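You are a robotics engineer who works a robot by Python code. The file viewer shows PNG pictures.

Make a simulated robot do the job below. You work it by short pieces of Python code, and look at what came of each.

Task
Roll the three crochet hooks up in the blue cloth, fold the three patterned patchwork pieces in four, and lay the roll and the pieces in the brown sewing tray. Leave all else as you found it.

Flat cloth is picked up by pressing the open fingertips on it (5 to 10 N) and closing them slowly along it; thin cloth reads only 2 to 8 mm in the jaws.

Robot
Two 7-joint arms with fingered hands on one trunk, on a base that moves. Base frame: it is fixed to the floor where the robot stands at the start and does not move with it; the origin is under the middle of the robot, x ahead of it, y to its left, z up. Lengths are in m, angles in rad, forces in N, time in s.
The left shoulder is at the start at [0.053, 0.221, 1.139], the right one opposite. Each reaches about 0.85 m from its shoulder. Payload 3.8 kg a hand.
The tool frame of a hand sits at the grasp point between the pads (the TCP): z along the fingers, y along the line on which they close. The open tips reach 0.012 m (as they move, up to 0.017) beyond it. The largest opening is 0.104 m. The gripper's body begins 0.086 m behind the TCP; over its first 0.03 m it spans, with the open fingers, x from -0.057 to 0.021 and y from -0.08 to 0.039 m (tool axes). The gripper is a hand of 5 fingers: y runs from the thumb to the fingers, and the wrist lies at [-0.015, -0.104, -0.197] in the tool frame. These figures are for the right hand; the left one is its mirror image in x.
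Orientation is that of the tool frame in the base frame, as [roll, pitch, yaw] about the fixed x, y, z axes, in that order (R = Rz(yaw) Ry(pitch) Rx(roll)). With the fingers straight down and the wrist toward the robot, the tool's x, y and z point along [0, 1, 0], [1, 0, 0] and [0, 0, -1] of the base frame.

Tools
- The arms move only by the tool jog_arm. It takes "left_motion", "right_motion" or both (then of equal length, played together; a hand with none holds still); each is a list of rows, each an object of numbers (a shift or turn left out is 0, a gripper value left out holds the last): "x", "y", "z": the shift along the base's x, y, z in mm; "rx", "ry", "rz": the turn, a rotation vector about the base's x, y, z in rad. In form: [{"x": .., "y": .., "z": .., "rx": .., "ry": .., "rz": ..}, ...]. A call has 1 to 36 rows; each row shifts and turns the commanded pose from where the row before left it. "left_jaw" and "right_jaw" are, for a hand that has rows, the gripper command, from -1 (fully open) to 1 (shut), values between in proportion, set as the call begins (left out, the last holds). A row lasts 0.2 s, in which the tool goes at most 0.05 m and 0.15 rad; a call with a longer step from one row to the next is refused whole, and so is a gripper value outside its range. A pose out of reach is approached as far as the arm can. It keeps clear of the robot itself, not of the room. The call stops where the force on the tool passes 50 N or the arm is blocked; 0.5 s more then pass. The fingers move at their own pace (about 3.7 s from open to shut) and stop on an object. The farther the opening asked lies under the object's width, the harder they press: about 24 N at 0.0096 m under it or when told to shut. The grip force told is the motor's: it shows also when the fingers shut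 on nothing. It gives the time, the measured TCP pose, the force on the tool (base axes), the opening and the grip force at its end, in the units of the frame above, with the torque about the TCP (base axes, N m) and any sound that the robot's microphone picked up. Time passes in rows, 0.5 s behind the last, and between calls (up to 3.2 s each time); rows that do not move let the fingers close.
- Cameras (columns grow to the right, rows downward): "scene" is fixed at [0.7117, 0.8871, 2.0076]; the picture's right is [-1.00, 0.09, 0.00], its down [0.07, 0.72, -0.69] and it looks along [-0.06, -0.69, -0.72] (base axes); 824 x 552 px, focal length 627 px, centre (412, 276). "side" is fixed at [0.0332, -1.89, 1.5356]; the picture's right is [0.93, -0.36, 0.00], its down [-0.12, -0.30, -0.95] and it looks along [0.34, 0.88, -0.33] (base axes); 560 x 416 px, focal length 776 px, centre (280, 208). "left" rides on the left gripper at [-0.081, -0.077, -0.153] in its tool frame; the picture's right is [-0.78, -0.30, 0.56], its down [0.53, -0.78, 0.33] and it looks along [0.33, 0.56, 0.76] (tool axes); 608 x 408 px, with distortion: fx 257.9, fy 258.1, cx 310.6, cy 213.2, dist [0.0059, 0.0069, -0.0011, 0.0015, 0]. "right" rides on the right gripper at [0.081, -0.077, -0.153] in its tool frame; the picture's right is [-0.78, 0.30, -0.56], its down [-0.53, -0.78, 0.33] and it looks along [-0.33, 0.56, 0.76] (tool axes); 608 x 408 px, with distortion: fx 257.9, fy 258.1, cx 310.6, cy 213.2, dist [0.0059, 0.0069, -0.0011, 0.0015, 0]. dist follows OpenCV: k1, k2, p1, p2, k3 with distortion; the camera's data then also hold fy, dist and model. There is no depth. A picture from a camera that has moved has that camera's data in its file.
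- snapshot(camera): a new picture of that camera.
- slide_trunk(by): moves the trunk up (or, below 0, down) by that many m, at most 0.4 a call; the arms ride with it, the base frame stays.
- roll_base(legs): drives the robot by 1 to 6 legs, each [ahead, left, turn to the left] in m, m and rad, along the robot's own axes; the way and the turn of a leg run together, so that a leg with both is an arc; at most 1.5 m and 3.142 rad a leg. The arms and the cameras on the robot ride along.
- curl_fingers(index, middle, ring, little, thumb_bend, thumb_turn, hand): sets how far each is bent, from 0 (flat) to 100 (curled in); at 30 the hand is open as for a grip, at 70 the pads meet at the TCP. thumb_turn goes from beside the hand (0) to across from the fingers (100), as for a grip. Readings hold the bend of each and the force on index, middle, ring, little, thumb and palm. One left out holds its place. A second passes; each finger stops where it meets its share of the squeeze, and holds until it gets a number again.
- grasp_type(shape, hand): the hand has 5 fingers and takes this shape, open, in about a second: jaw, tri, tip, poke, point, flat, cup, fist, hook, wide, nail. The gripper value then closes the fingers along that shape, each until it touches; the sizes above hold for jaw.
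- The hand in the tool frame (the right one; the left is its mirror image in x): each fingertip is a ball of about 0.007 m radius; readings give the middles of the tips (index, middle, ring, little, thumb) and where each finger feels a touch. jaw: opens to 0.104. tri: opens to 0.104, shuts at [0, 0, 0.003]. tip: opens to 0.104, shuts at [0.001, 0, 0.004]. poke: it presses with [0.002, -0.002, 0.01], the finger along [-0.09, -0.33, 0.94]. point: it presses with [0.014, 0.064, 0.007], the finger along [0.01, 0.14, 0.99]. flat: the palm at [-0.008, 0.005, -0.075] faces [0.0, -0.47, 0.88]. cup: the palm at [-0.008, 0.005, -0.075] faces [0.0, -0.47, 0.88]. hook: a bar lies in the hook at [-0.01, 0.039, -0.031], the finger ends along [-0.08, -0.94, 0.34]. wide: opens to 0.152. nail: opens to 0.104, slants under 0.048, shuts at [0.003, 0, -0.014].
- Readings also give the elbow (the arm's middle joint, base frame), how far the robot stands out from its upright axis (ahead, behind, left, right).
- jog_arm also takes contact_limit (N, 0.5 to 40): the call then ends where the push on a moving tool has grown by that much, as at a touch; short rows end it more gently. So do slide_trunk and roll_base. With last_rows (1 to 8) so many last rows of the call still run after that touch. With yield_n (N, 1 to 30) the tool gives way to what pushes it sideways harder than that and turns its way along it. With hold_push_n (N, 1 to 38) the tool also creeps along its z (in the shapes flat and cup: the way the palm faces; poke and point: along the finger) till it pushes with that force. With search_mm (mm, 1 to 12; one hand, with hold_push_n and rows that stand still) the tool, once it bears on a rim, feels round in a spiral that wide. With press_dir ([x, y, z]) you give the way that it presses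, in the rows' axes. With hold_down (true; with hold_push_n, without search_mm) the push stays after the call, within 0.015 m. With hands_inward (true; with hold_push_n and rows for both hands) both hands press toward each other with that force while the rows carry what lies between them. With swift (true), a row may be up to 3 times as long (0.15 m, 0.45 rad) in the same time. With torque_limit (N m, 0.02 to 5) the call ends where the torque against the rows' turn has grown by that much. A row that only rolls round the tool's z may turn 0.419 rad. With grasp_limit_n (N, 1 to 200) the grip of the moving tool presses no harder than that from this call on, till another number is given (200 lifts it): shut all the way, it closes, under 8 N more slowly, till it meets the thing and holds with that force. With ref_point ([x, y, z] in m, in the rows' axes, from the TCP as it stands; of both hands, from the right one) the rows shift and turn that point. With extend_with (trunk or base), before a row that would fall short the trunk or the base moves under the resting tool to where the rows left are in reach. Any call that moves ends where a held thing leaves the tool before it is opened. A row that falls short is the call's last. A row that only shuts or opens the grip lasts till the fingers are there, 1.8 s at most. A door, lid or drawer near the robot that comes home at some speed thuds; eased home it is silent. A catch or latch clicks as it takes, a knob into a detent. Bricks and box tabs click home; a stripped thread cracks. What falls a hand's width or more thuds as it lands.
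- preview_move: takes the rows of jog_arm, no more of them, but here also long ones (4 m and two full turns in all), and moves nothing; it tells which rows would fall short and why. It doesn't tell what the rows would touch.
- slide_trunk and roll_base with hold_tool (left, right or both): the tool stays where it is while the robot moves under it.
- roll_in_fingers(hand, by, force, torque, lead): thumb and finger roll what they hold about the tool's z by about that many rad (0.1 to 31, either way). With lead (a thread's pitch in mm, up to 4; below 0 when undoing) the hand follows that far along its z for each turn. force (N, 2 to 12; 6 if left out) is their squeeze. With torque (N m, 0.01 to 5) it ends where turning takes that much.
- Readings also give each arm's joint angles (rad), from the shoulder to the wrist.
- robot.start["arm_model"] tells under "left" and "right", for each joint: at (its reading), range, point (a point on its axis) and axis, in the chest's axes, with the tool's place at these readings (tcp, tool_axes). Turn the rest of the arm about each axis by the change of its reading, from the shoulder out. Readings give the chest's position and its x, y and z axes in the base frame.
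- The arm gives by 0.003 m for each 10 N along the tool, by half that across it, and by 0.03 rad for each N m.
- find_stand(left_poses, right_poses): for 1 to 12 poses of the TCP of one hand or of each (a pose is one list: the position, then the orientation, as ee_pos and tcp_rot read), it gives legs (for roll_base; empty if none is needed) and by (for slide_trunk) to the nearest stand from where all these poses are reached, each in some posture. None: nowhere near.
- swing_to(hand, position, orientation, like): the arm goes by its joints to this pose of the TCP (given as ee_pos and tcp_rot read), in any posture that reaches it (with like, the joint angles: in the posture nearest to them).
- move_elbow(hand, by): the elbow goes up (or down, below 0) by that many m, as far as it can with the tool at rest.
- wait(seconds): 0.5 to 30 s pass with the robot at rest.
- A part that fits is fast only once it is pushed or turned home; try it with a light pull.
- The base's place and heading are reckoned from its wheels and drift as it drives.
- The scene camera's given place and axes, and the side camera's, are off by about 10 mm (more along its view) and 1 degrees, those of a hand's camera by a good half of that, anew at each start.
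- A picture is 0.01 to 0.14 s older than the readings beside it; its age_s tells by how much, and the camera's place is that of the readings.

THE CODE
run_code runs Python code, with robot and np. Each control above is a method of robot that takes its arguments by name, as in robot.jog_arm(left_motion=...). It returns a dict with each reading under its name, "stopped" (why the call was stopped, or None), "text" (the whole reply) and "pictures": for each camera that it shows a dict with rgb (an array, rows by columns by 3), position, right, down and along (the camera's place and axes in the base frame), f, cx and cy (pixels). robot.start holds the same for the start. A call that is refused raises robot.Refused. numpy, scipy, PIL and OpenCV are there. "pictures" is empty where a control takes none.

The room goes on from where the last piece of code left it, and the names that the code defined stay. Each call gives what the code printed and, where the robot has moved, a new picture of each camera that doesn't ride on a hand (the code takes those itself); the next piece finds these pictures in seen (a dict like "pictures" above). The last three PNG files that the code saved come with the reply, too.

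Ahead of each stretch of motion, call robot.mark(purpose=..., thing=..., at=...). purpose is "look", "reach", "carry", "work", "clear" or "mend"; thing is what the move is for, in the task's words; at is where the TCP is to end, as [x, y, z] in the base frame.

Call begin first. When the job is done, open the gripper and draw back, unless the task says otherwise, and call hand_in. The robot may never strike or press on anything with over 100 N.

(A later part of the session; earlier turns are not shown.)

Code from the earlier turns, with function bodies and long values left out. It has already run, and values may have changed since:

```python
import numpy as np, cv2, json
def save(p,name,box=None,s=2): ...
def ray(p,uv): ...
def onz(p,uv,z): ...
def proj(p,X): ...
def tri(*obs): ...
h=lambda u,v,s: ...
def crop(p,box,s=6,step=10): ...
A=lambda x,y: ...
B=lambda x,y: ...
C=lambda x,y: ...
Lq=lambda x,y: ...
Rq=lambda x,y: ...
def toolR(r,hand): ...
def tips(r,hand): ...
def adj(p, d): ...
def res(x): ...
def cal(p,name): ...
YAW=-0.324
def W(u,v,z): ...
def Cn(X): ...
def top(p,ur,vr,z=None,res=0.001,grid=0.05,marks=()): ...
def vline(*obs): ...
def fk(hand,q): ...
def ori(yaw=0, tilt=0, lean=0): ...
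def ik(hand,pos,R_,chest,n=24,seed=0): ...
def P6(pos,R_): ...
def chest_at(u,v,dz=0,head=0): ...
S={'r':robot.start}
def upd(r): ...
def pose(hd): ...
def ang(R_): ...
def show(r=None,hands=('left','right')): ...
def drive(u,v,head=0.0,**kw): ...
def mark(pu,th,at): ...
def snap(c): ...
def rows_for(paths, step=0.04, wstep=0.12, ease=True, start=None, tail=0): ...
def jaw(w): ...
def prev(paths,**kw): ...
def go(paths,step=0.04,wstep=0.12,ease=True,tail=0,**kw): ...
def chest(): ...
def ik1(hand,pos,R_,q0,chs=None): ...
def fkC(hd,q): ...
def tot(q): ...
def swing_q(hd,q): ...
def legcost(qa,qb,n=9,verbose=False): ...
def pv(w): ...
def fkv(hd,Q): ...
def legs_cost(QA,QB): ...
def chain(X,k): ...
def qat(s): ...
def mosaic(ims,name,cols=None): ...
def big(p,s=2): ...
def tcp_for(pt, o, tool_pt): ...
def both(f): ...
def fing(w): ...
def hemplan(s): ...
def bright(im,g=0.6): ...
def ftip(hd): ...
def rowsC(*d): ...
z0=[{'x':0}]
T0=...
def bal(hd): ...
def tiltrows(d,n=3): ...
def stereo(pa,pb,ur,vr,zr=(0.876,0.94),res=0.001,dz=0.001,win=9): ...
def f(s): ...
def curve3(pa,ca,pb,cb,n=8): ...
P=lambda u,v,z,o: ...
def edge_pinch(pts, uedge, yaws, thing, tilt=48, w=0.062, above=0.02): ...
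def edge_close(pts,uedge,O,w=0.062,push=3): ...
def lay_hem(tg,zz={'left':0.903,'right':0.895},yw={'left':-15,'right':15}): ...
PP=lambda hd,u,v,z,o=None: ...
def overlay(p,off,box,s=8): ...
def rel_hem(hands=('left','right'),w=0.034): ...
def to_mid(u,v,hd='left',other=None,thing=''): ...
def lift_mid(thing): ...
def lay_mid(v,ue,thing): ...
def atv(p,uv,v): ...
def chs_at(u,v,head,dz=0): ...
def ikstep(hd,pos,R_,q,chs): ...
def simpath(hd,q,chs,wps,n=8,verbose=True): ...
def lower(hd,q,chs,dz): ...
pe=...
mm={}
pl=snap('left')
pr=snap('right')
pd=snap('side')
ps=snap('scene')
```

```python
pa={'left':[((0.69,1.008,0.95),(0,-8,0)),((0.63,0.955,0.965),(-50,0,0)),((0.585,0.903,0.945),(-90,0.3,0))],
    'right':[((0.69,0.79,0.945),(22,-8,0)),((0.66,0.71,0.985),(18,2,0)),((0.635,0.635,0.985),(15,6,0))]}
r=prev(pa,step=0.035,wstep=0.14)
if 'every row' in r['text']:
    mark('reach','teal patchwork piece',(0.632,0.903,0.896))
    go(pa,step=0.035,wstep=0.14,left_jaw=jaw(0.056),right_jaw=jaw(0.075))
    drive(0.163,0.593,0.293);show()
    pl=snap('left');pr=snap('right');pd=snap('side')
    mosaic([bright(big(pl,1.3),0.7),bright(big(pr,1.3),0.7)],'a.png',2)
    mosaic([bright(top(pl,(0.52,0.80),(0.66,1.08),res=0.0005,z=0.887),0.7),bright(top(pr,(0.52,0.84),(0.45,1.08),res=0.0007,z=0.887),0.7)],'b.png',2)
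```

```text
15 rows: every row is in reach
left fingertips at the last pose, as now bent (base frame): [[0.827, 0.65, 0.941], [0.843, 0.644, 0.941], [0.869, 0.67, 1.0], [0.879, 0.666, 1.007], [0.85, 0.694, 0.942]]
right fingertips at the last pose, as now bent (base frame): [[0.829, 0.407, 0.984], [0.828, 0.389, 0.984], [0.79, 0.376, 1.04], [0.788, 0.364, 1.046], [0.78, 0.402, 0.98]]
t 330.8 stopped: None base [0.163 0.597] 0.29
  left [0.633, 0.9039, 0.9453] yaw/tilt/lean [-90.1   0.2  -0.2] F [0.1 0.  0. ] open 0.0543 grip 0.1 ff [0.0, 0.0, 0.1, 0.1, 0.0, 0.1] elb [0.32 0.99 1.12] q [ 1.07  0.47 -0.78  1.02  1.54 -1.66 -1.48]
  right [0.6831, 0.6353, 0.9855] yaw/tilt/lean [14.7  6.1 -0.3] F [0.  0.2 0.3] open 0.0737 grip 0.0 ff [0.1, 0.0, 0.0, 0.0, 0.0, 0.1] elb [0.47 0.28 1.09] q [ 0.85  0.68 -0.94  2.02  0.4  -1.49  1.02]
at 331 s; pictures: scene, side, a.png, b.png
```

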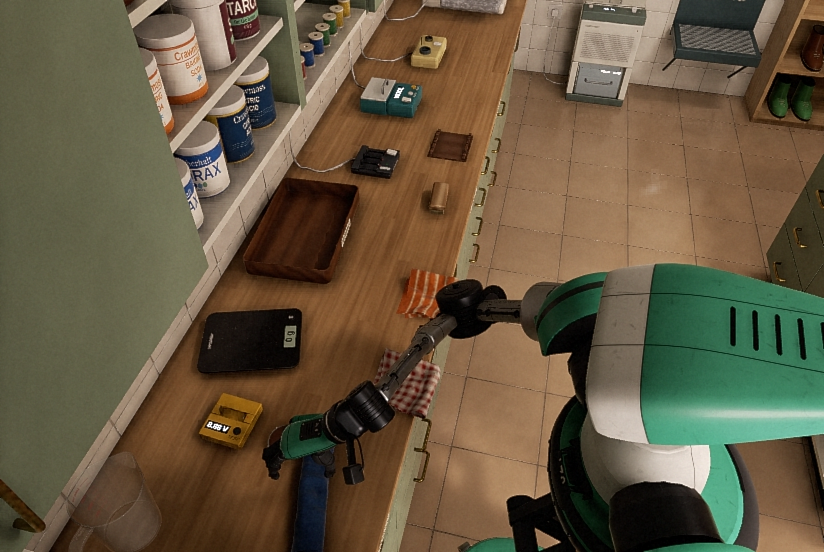

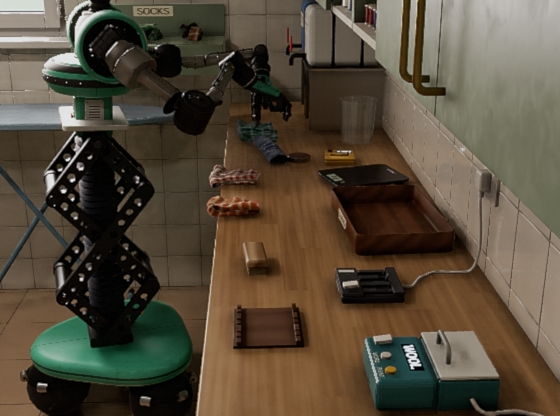

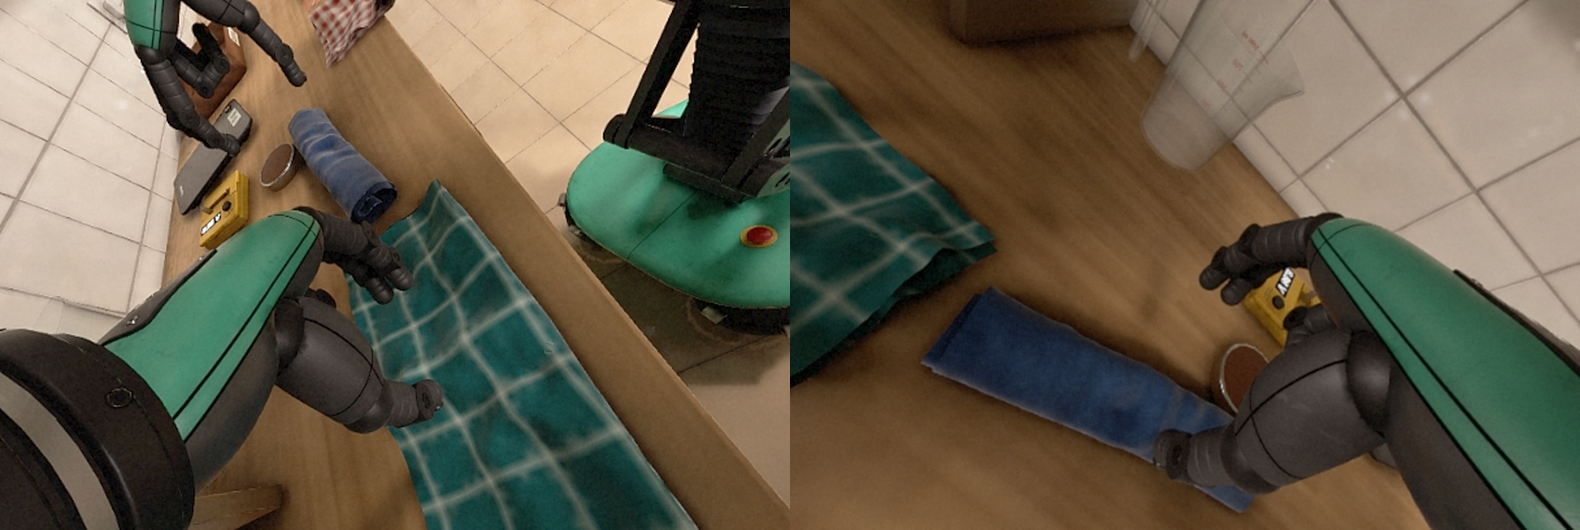

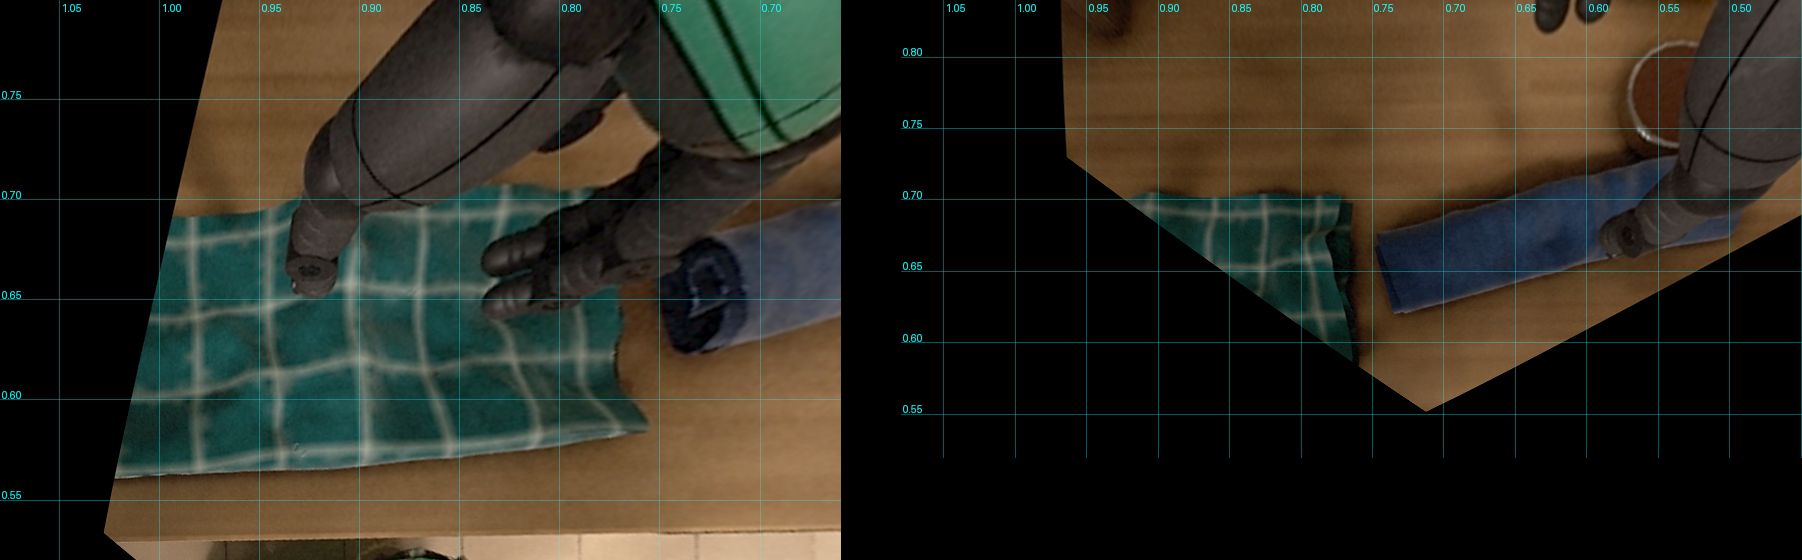

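```python
ft=np.array(S['r']['left_fingertips']);dzt=max(ft[0,2],ft[1,2])-ft[4,2];tl=np.degrees((dzt-0.0002)/(ft[0,1]-ft[4,1]));print(ft[[0,1,4]],tl)
mark('reach','teal patchwork piece',(0.633,0.902,0.896))
go({'left':[((0.633,0.902,0.92),(-87,tl,0)),((0.633,0.902,0.902),(-87,tl,0))]},step=0.015)
r=S['r'];T0['left']=toolR(r,'left').T@np.array(r['left_torque'])
upd(robot.jog_arm(left_motion=z0*5,hold_push_n=8));show(hands=['left']);print(bal('left'),S['r']['left_fingertips'],[l for l in S['r']['text'].split('\n') if 'reach' in l])
```

```text
[[-0.007  0.034  0.004]
 [ 0.009  0.035  0.004]
 [-0.    -0.036  0.003]] 0.5680884654271617
t 333.2 stopped: None base [0.163 0.597] 0.29
  left [0.6335, 0.9013, 0.8957] yaw/tilt/lean [-87.2   0.4   0.1] F [-0.8  1.1  8.2] open 0.0556 grip 0.0 ff [0.0, 0.0, 0.1, 0.0, 0.1, 0.0] elb [0.32 0.98 1.1 ] q [ 1.    0.45 -0.78  0.97  1.5  -1.57 -1.52]
(np.float64(-0.0223), np.float64(-8.2)) [[-0.0073, 0.0343, 0.0035], [0.0081, 0.0342, 0.0045], [0.0248, -0.0079, -0.0546], [0.0361, -0.0075, -0.0626], [0.001, -0.0371, 0.003]] []
at 333 s; pictures: scene, side
```

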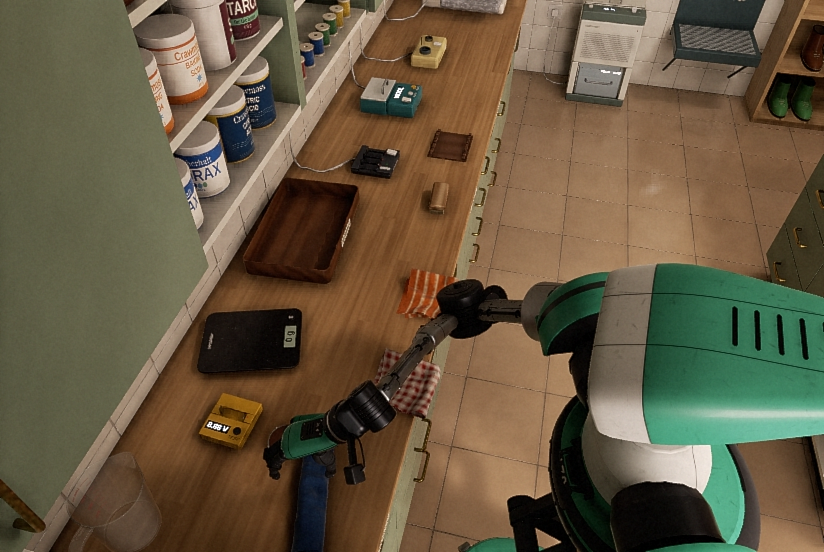

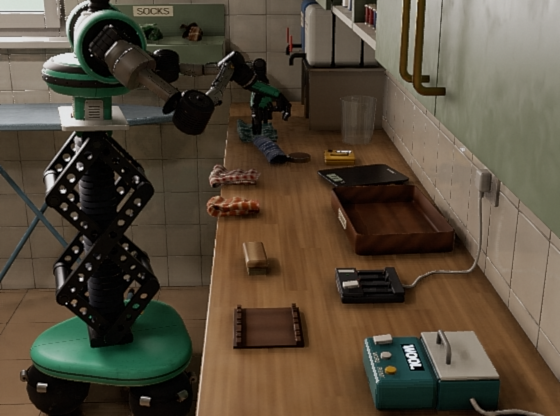

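```python
mark('work','teal patchwork piece',(0.633,0.902,0.896))
upd(robot.jog_arm(**tiltrows({'left':-0.25},10),left_jaw=1,hold_push_n=8,grasp_limit_n=15));show(hands=['left']);print(bal('left'),S['r']['left_fingertips'])
pl=snap('left');pr=snap('right')
mosaic([bright(big(pl,1.3),0.7),bright(big(pr,1.3),0.7)],'a.png',2)
mosaic([bright(top(pl,(0.52,0.80),(0.66,1.08),res=0.0005,z=0.887),0.7),bright(top(pr,(0.58,0.84),(0.45,0.9),res=0.0006,z=0.897),0.7)],'b.png',2)
```

```text
t 336.1 stopped: None base [0.163 0.597] 0.29
  left [0.6337, 0.902, 0.8969] yaw/tilt/lean [-86.6   0.2   0.3] F [-0.   0.3  6.5] open 0.0 grip 13.7 ff [0.0, 0.0, 0.0, 0.0, 0.0, 0.1] elb [0.31 0.99 1.1 ] q [ 1.    0.46 -0.78  0.99  1.5  -1.56 -1.51]
(np.float64(-0.0078), np.float64(-6.5)) [[-0.0096, 0.0018, 0.0034], [0.0085, 0.0011, 0.0045], [0.0248, -0.0079, -0.0546], [0.0361, -0.0075, -0.0626], [0.0018, -0.0147, 0.0035]]
at 337 s; pictures: scene, side, a.png, b.png
```

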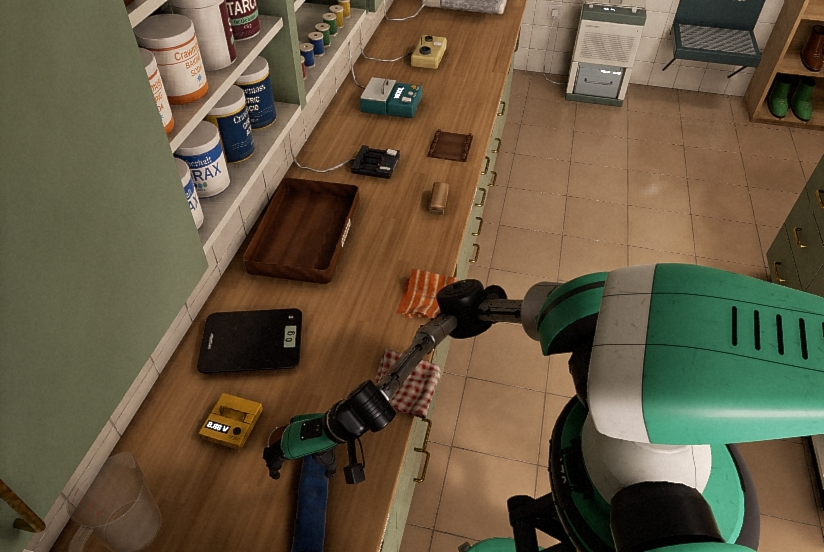

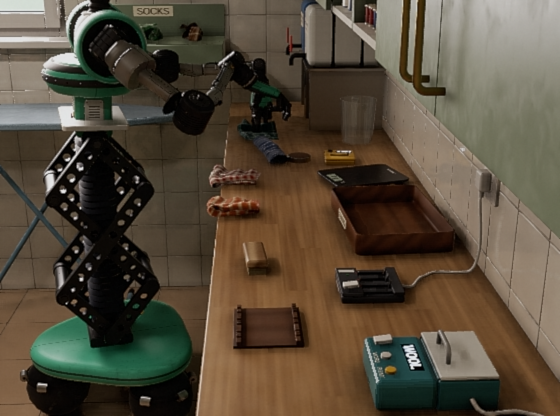

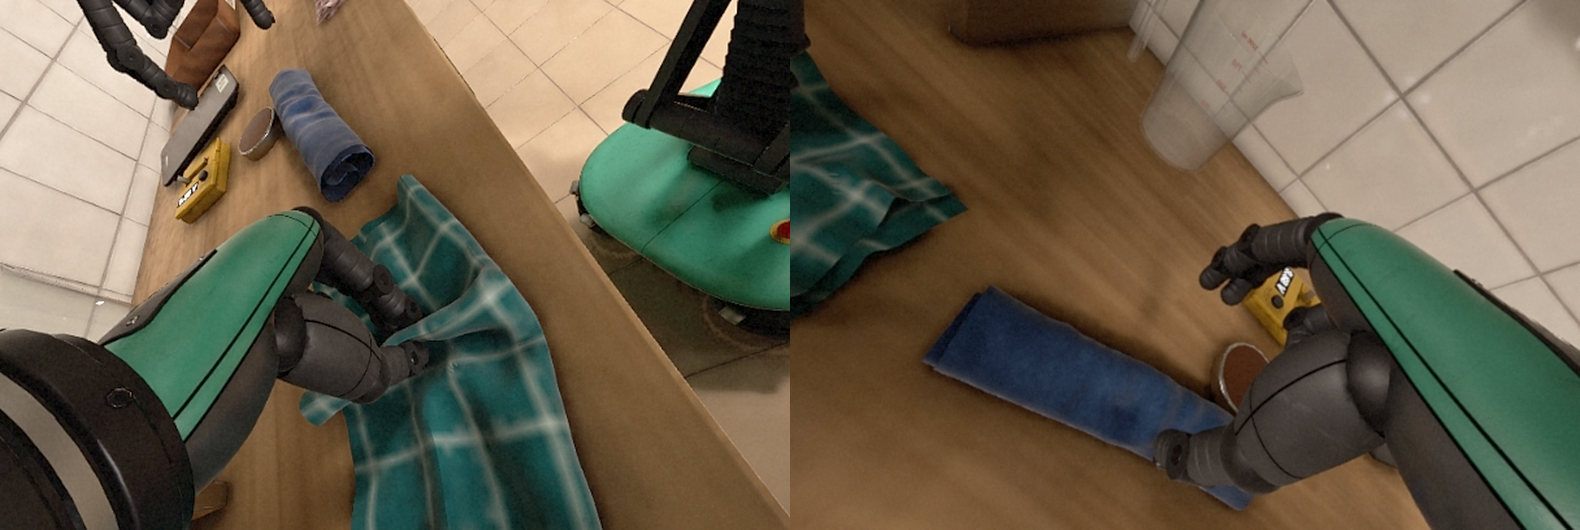

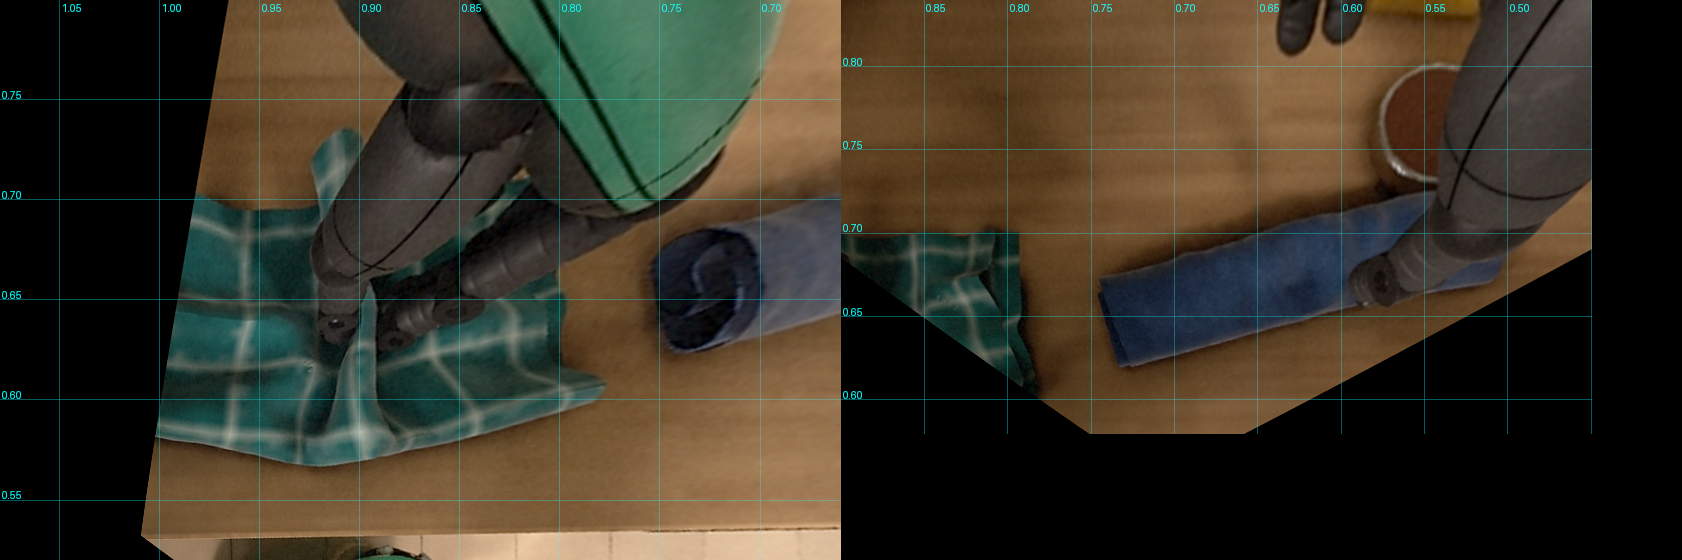

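```python
pa={'left':[((0.634,0.902,0.94),(-87,0.2,0)),((0.634,0.902,1.0),(-80,2,0)),((0.645,0.895,1.035),(-40,8,0)),((0.66,0.88,1.055),(12,15,0))],
    'right':[((0.68,0.631,0.975),(14,4,0)),((0.675,0.624,0.955),(13,2,0)),((0.6725,0.621,0.93),(13,0,0)),((0.672,0.62,0.912),(13,0,0))]}
r=prev(pa,step=0.025,wstep=0.13)
if 'every row' in r['text']:
    mark('work','teal patchwork piece',(0.66,0.88,1.055))
    go(pa,step=0.025,wstep=0.13);show();print(S['r']['left_fingertips'])
    pl=snap('left');pr=snap('right');pd=snap('side')
    mosaic([bright(big(pl,1.3),0.7),bright(big(pr,1.3),0.7),bright(crop(pd,(210,40,330,170),5,10),0.6),bright(top(pr,(0.58,0.84),(0.45,0.9),res=0.0006,z=0.895),0.7)],'a.png',2)
```

```text
19 rows: every row is in reach
left fingertips at the last pose, as now bent (base frame): [[0.906, 0.616, 1.048], [0.908, 0.631, 1.047], [0.887, 0.652, 1.105], [0.885, 0.663, 1.111], [0.894, 0.626, 1.045]]
right fingertips at the last pose, as now bent (base frame): [[0.88, 0.378, 0.908], [0.878, 0.361, 0.908], [0.826, 0.35, 0.968], [0.824, 0.338, 0.974], [0.789, 0.378, 0.909]]
t 340.7 stopped: None base [0.163 0.597] 0.29
  left [0.66, 0.8805, 1.0516] yaw/tilt/lean [11.5 15.3 -0.5] F [-0.1  0.1 -0.3] open 0.0 grip 14.3 ff [0.1, 0.0, 0.1, 0.0, 0.1, 0.1] elb [0.25 1.02 1.07] q [ 0.77  0.63 -0.66  1.99  0.4  -1.38  0.72]
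  right [0.6727, 0.6202, 0.9116] yaw/tilt/lean [13.  -0.3  0. ] F [0.1 0.3 0. ] open 0.0737 grip 0.2 ff [0.0, 0.0, 0.0, 0.1, 0.1, 0.0] elb [0.46 0.28 1.07] q [ 0.74  0.69 -0.96  1.94  0.4  -1.42  1.04]
[[-0.0062, 0.0015, 0.0042], [0.0116, -0.0014, 0.0042], [0.0245, -0.0043, -0.0649], [0.037, -0.0062, -0.0702], [0.0008, -0.0128, 0.0029]]
at 341 s; pictures: scene, side, a.png
```

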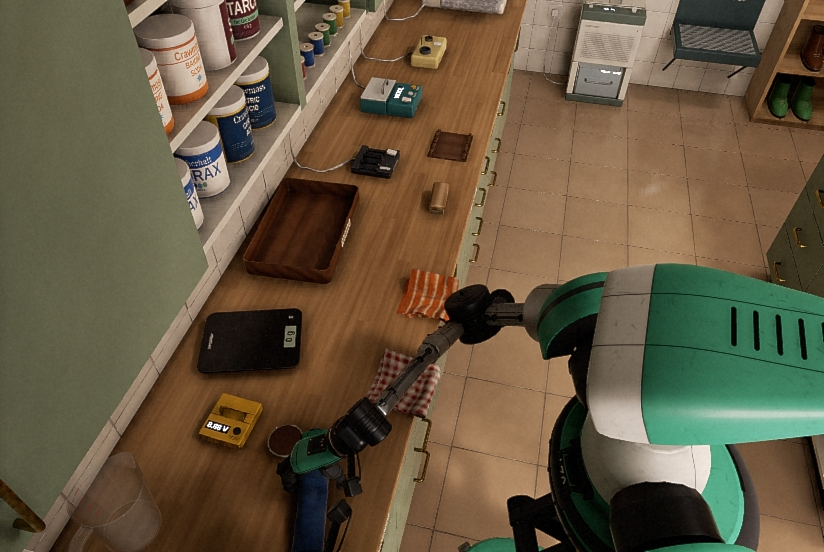

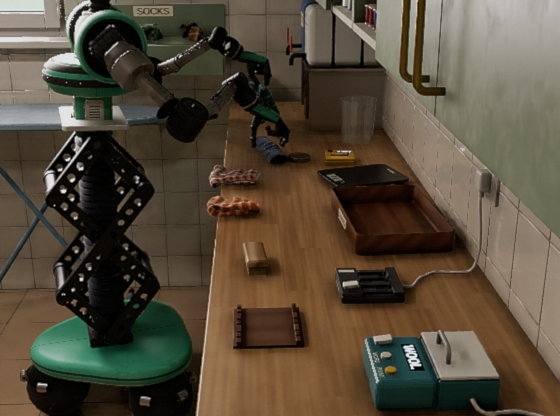

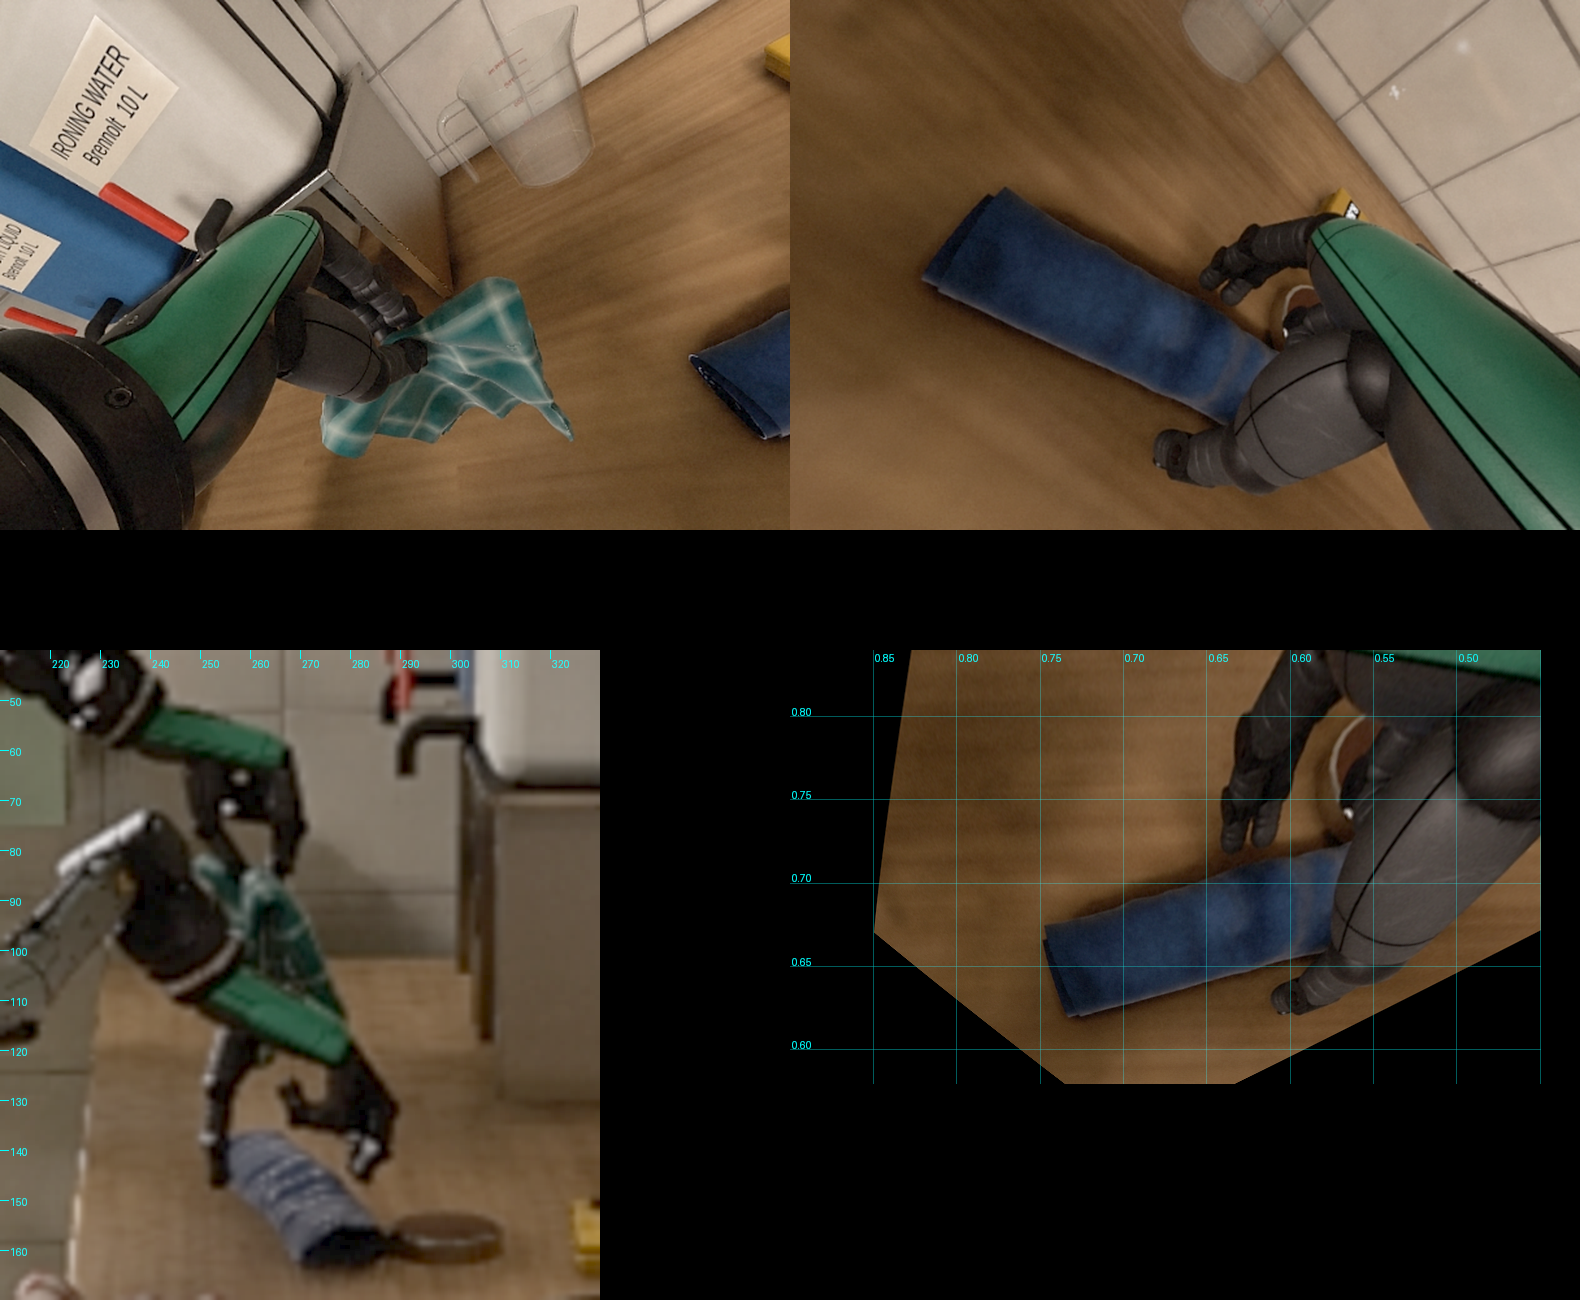

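```python
mark('reach','blue cloth roll with the crochet hooks',(0.676,0.621,0.891))
go({'right':[((0.676,0.621,0.905),(13,0,0)),((0.676,0.621,0.891),(13,0,0))]},step=0.008);show(hands=['right'])
upd(robot.jog_arm(right_motion=z0*12,right_jaw=1,grasp_limit_n=10));show(hands=['right']);print(S['r']['right_fingertips'])
pl=snap('left');pr=snap('right');pd=snap('side')
mosaic([bright(big(pl,1.3),0.7),bright(big(pr,1.3),0.7),bright(crop(pd,(230,100,330,180),7,10),0.6),bright(crop(pr,(220,180,400,340),4,50),0.55)],'a.png',2)
```

```text
t 342.4 stopped: None base [0.163 0.597] 0.29
  right [0.6759, 0.621, 0.891] yaw/tilt/lean [12.8  0.2  0. ] F [0.2 0.4 0. ] open 0.0737 grip 0.1 ff [0.0, 0.0, 0.0, 0.0, 0.1, 0.0] elb [0.45 0.28 1.06] q [ 0.71  0.68 -0.98  1.9   0.36 -1.36  1.05]
t 348.0 stopped: None base [0.163 0.597] 0.29
  right [0.6761, 0.6204, 0.8915] yaw/tilt/lean [12.8  0.2  0. ] F [-0.3  0.3  1. ] open 0.0054 grip 10.2 ff [0.1, 0.1, 0.1, 0.0, 0.4, 0.0] elb [0.45 0.28 1.06] q [ 0.71  0.68 -0.98  1.9   0.36 -1.36  1.05]
[[0.0093, 0.0048, 0.0039], [-0.0083, 0.0054, 0.0035], [-0.0249, -0.0049, -0.0658], [-0.037, -0.0054, -0.0698], [-0.0003, -0.0209, 0.0038]]
at 348 s; pictures: scene, side, a.png
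```

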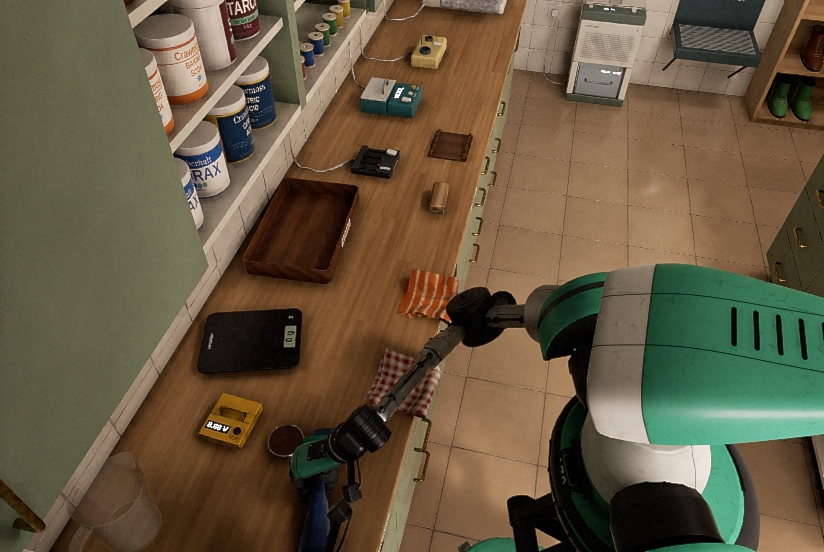

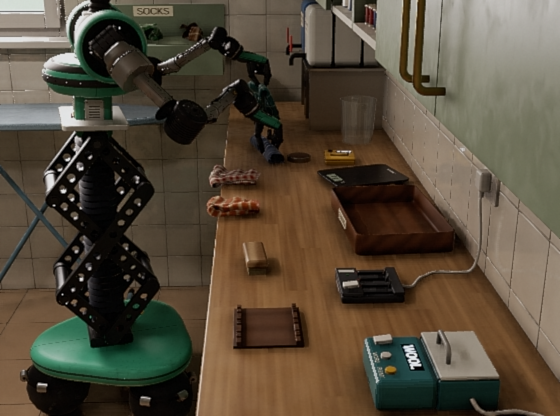

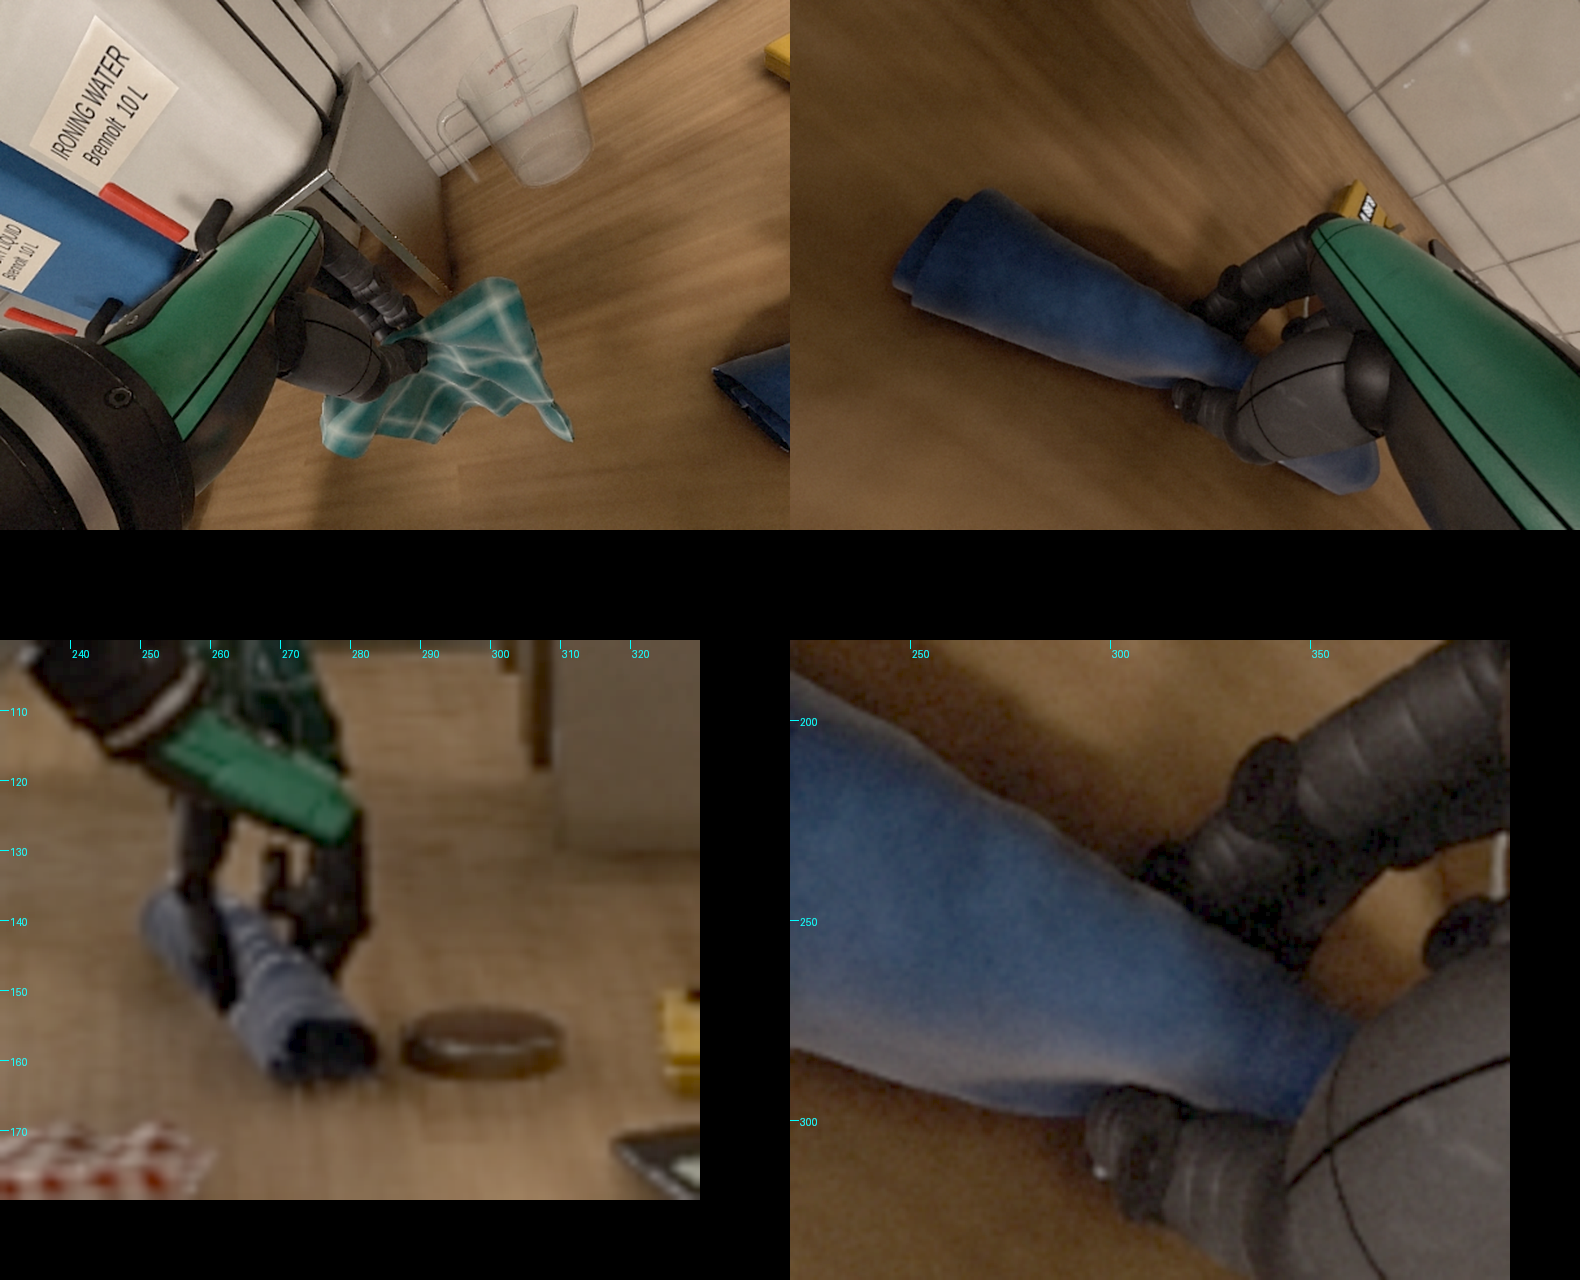

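```python
mark('carry','blue cloth roll with the crochet hooks',(0.676,0.621,0.985))
upd(robot.jog_arm(right_motion=rowsC(*[(0,0,a) for a in (3,6,9,12,15,16,15,11,6)])));show(hands=['right']);print(S['r']['right_fingertips'])
pl=snap('left');pr=snap('right');pd=snap('side');ps=snap('scene')
mosaic([bright(big(pl,1.3),0.7),bright(big(pr,1.3),0.7),bright(crop(pd,(230,80,330,160),7,10),0.6),bright(crop(ps,(230,410,380,552),4,50),0.55)],'a.png',2)
```

```text
t 350.3 stopped: None base [0.163 0.597] 0.29
  right [0.6759, 0.6206, 0.984] yaw/tilt/lean [13.   0.2  0.1] F [ 0.   0.  -0.8] open 0.0043 grip 9.9 ff [0.1, 0.1, 0.0, 0.0, 0.4, 0.1] elb [0.47 0.28 1.09] q [ 0.84  0.68 -0.89  2.    0.5  -1.56  1.  ]
[[0.0093, 0.0048, 0.0039], [-0.0083, 0.0054, 0.0035], [-0.0249, -0.0049, -0.0658], [-0.037, -0.0054, -0.0698], [-0.0013, -0.0216, 0.0042]]
at 351 s; pictures: scene, side, a.png
```

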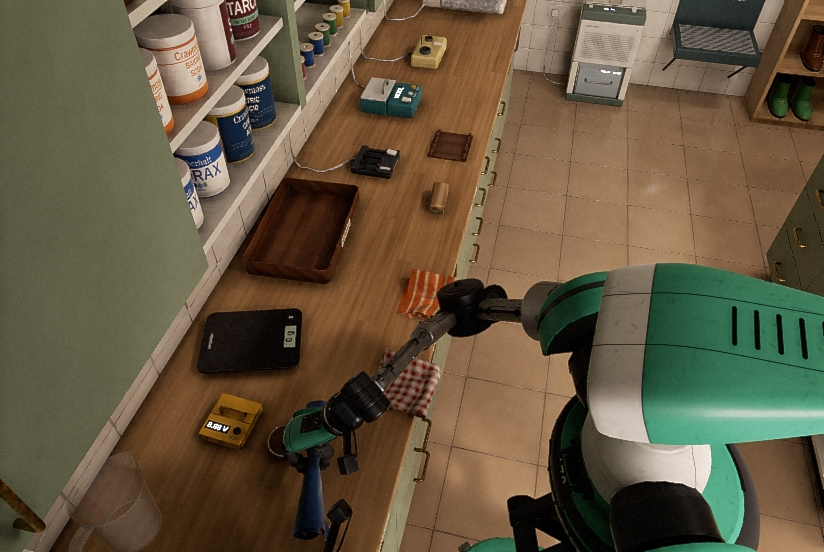

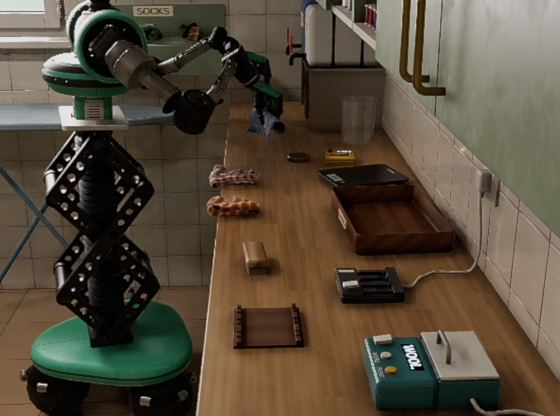

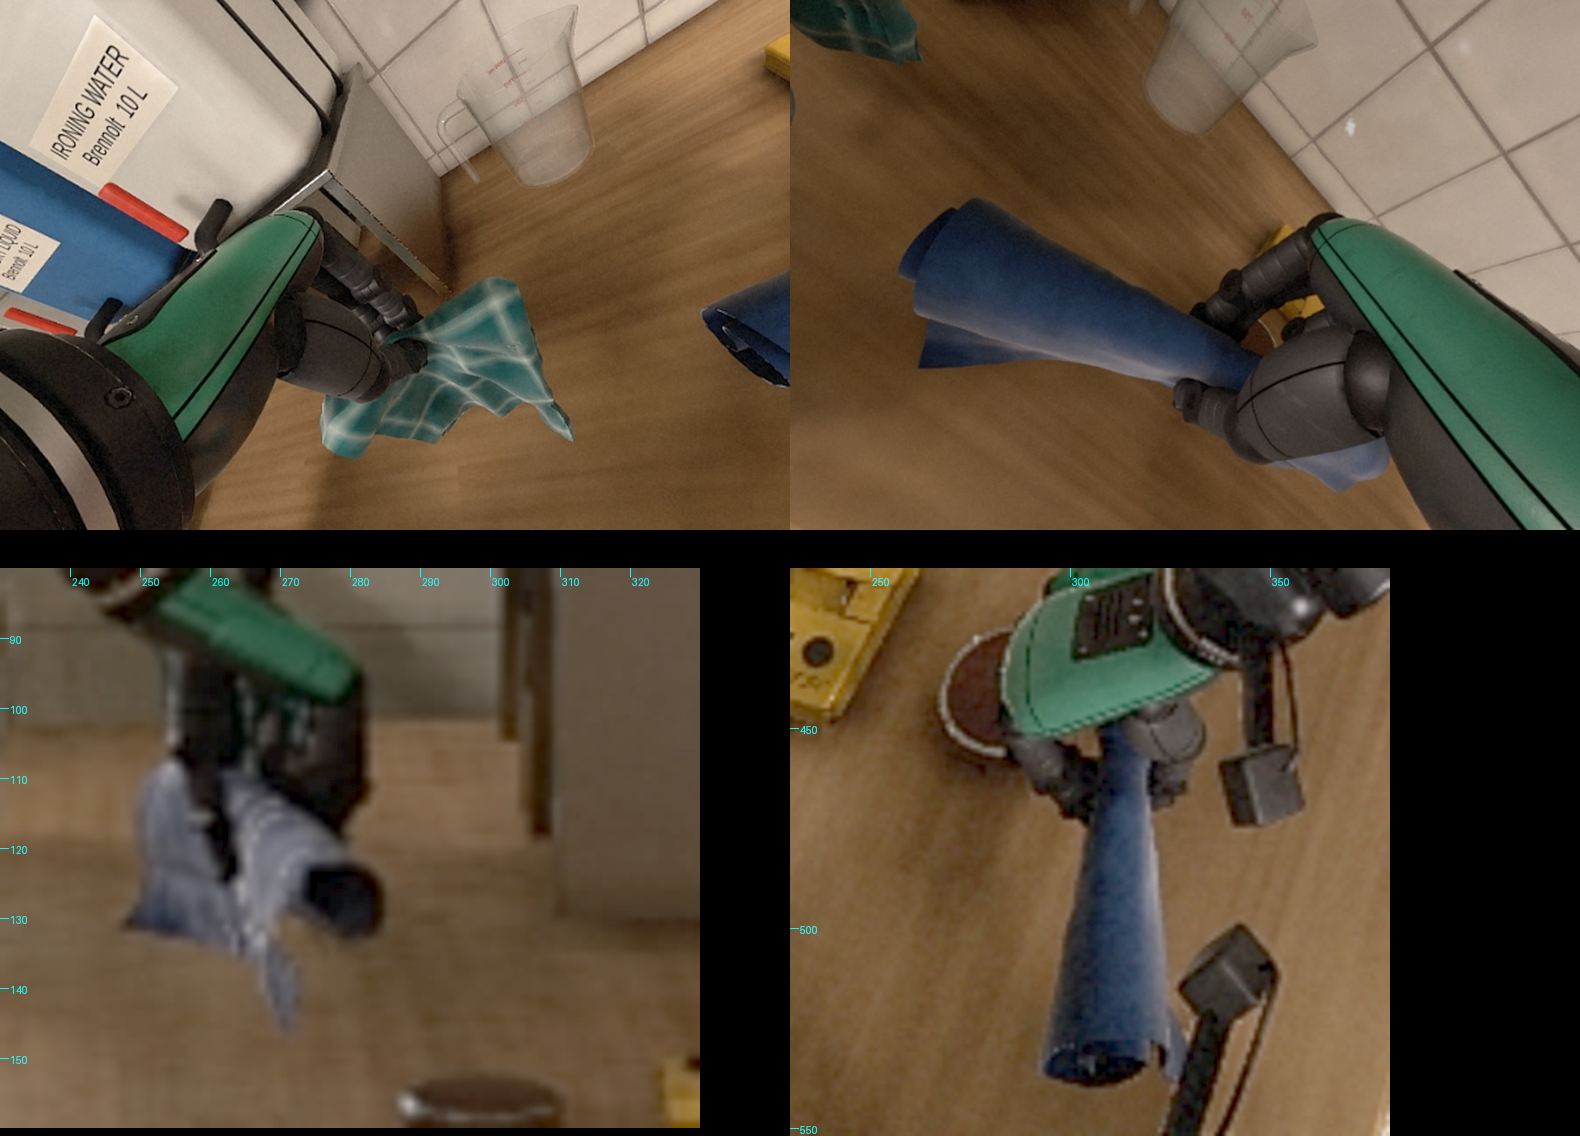

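```python
def legs_to(wps):
    x,y,hh=S['r']['robot x, y, heading'];P=np.array([x,y]);L=[]
    for u,v,head in wps:
        Q=W(u,v,0)[:2];d=Q-P;th=YAW+head-hh;c,s=np.cos(hh),np.sin(hh);d=np.array([c*d[0]+s*d[1],-s*d[0]+c*d[1]])
        if abs(th)>1e-4: d=np.linalg.solve(np.array([[np.sin(th),-(1-np.cos(th))],[1-np.cos(th),np.sin(th)]])/th,d)
        L.append([float(d[0]),float(d[1]),float(th)]);P=Q;hh+=th
    return L
mark('carry','teal patchwork piece and the roll',(0.70,-0.17,1.02))
upd(robot.jog_arm(right_motion=rowsC((0,0,8),(0,0,16),(0,0,11))))
upd(robot.roll_base(legs=legs_to([(0.15,0.27,0),(0.193,-0.06,0)])));show()
print([l for l in S['r']['text'].split('\n') if 'bump' in l or 'sound' in l or 'stop' in l])
pl=snap('left');pr=snap('right');pd=snap('side');ps=snap('scene')
mosaic([big(pl,1.3),bright(big(pr,1.3),0.8)],'a.png',2)
mosaic([bright(top(pl,(0.78,1.14),(-0.33,0.17),res=0.0007,z=0.935),0.7),bright(top(pr,(0.78,1.14),(-0.33,0.17),res=0.0007,z=0.935),0.7)],'b.png',2)
```

```text
t 366.2 stopped: None base [ 0.199 -0.056] 0.018
  left [0.7524, 0.0818, 1.0515] yaw/tilt/lean [-4.3 15.3 -0.4] F [-0.2  0.2 -0.4] open 0.0 grip 15.3 ff [0.0, 0.0, 0.0, 0.0, 0.0, 0.0] elb [0.39 0.32 1.07] q [ 0.77  0.63 -0.66  1.99  0.4  -1.38  0.72]
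  right [0.6975, -0.1719, 1.019] yaw/tilt/lean [-2.9  0.2  0.1] F [ 1.  -0.1 -0.4] open 0.0043 grip 10.0 ff [0.0, 0.0, 0.1, 0.0, 0.3, 0.0] elb [ 0.42 -0.44  1.1 ] q [ 0.9   0.67 -0.85  2.02  0.56 -1.64  0.98]
[]
at 366 s; pictures: scene, side, a.png, b.png
```

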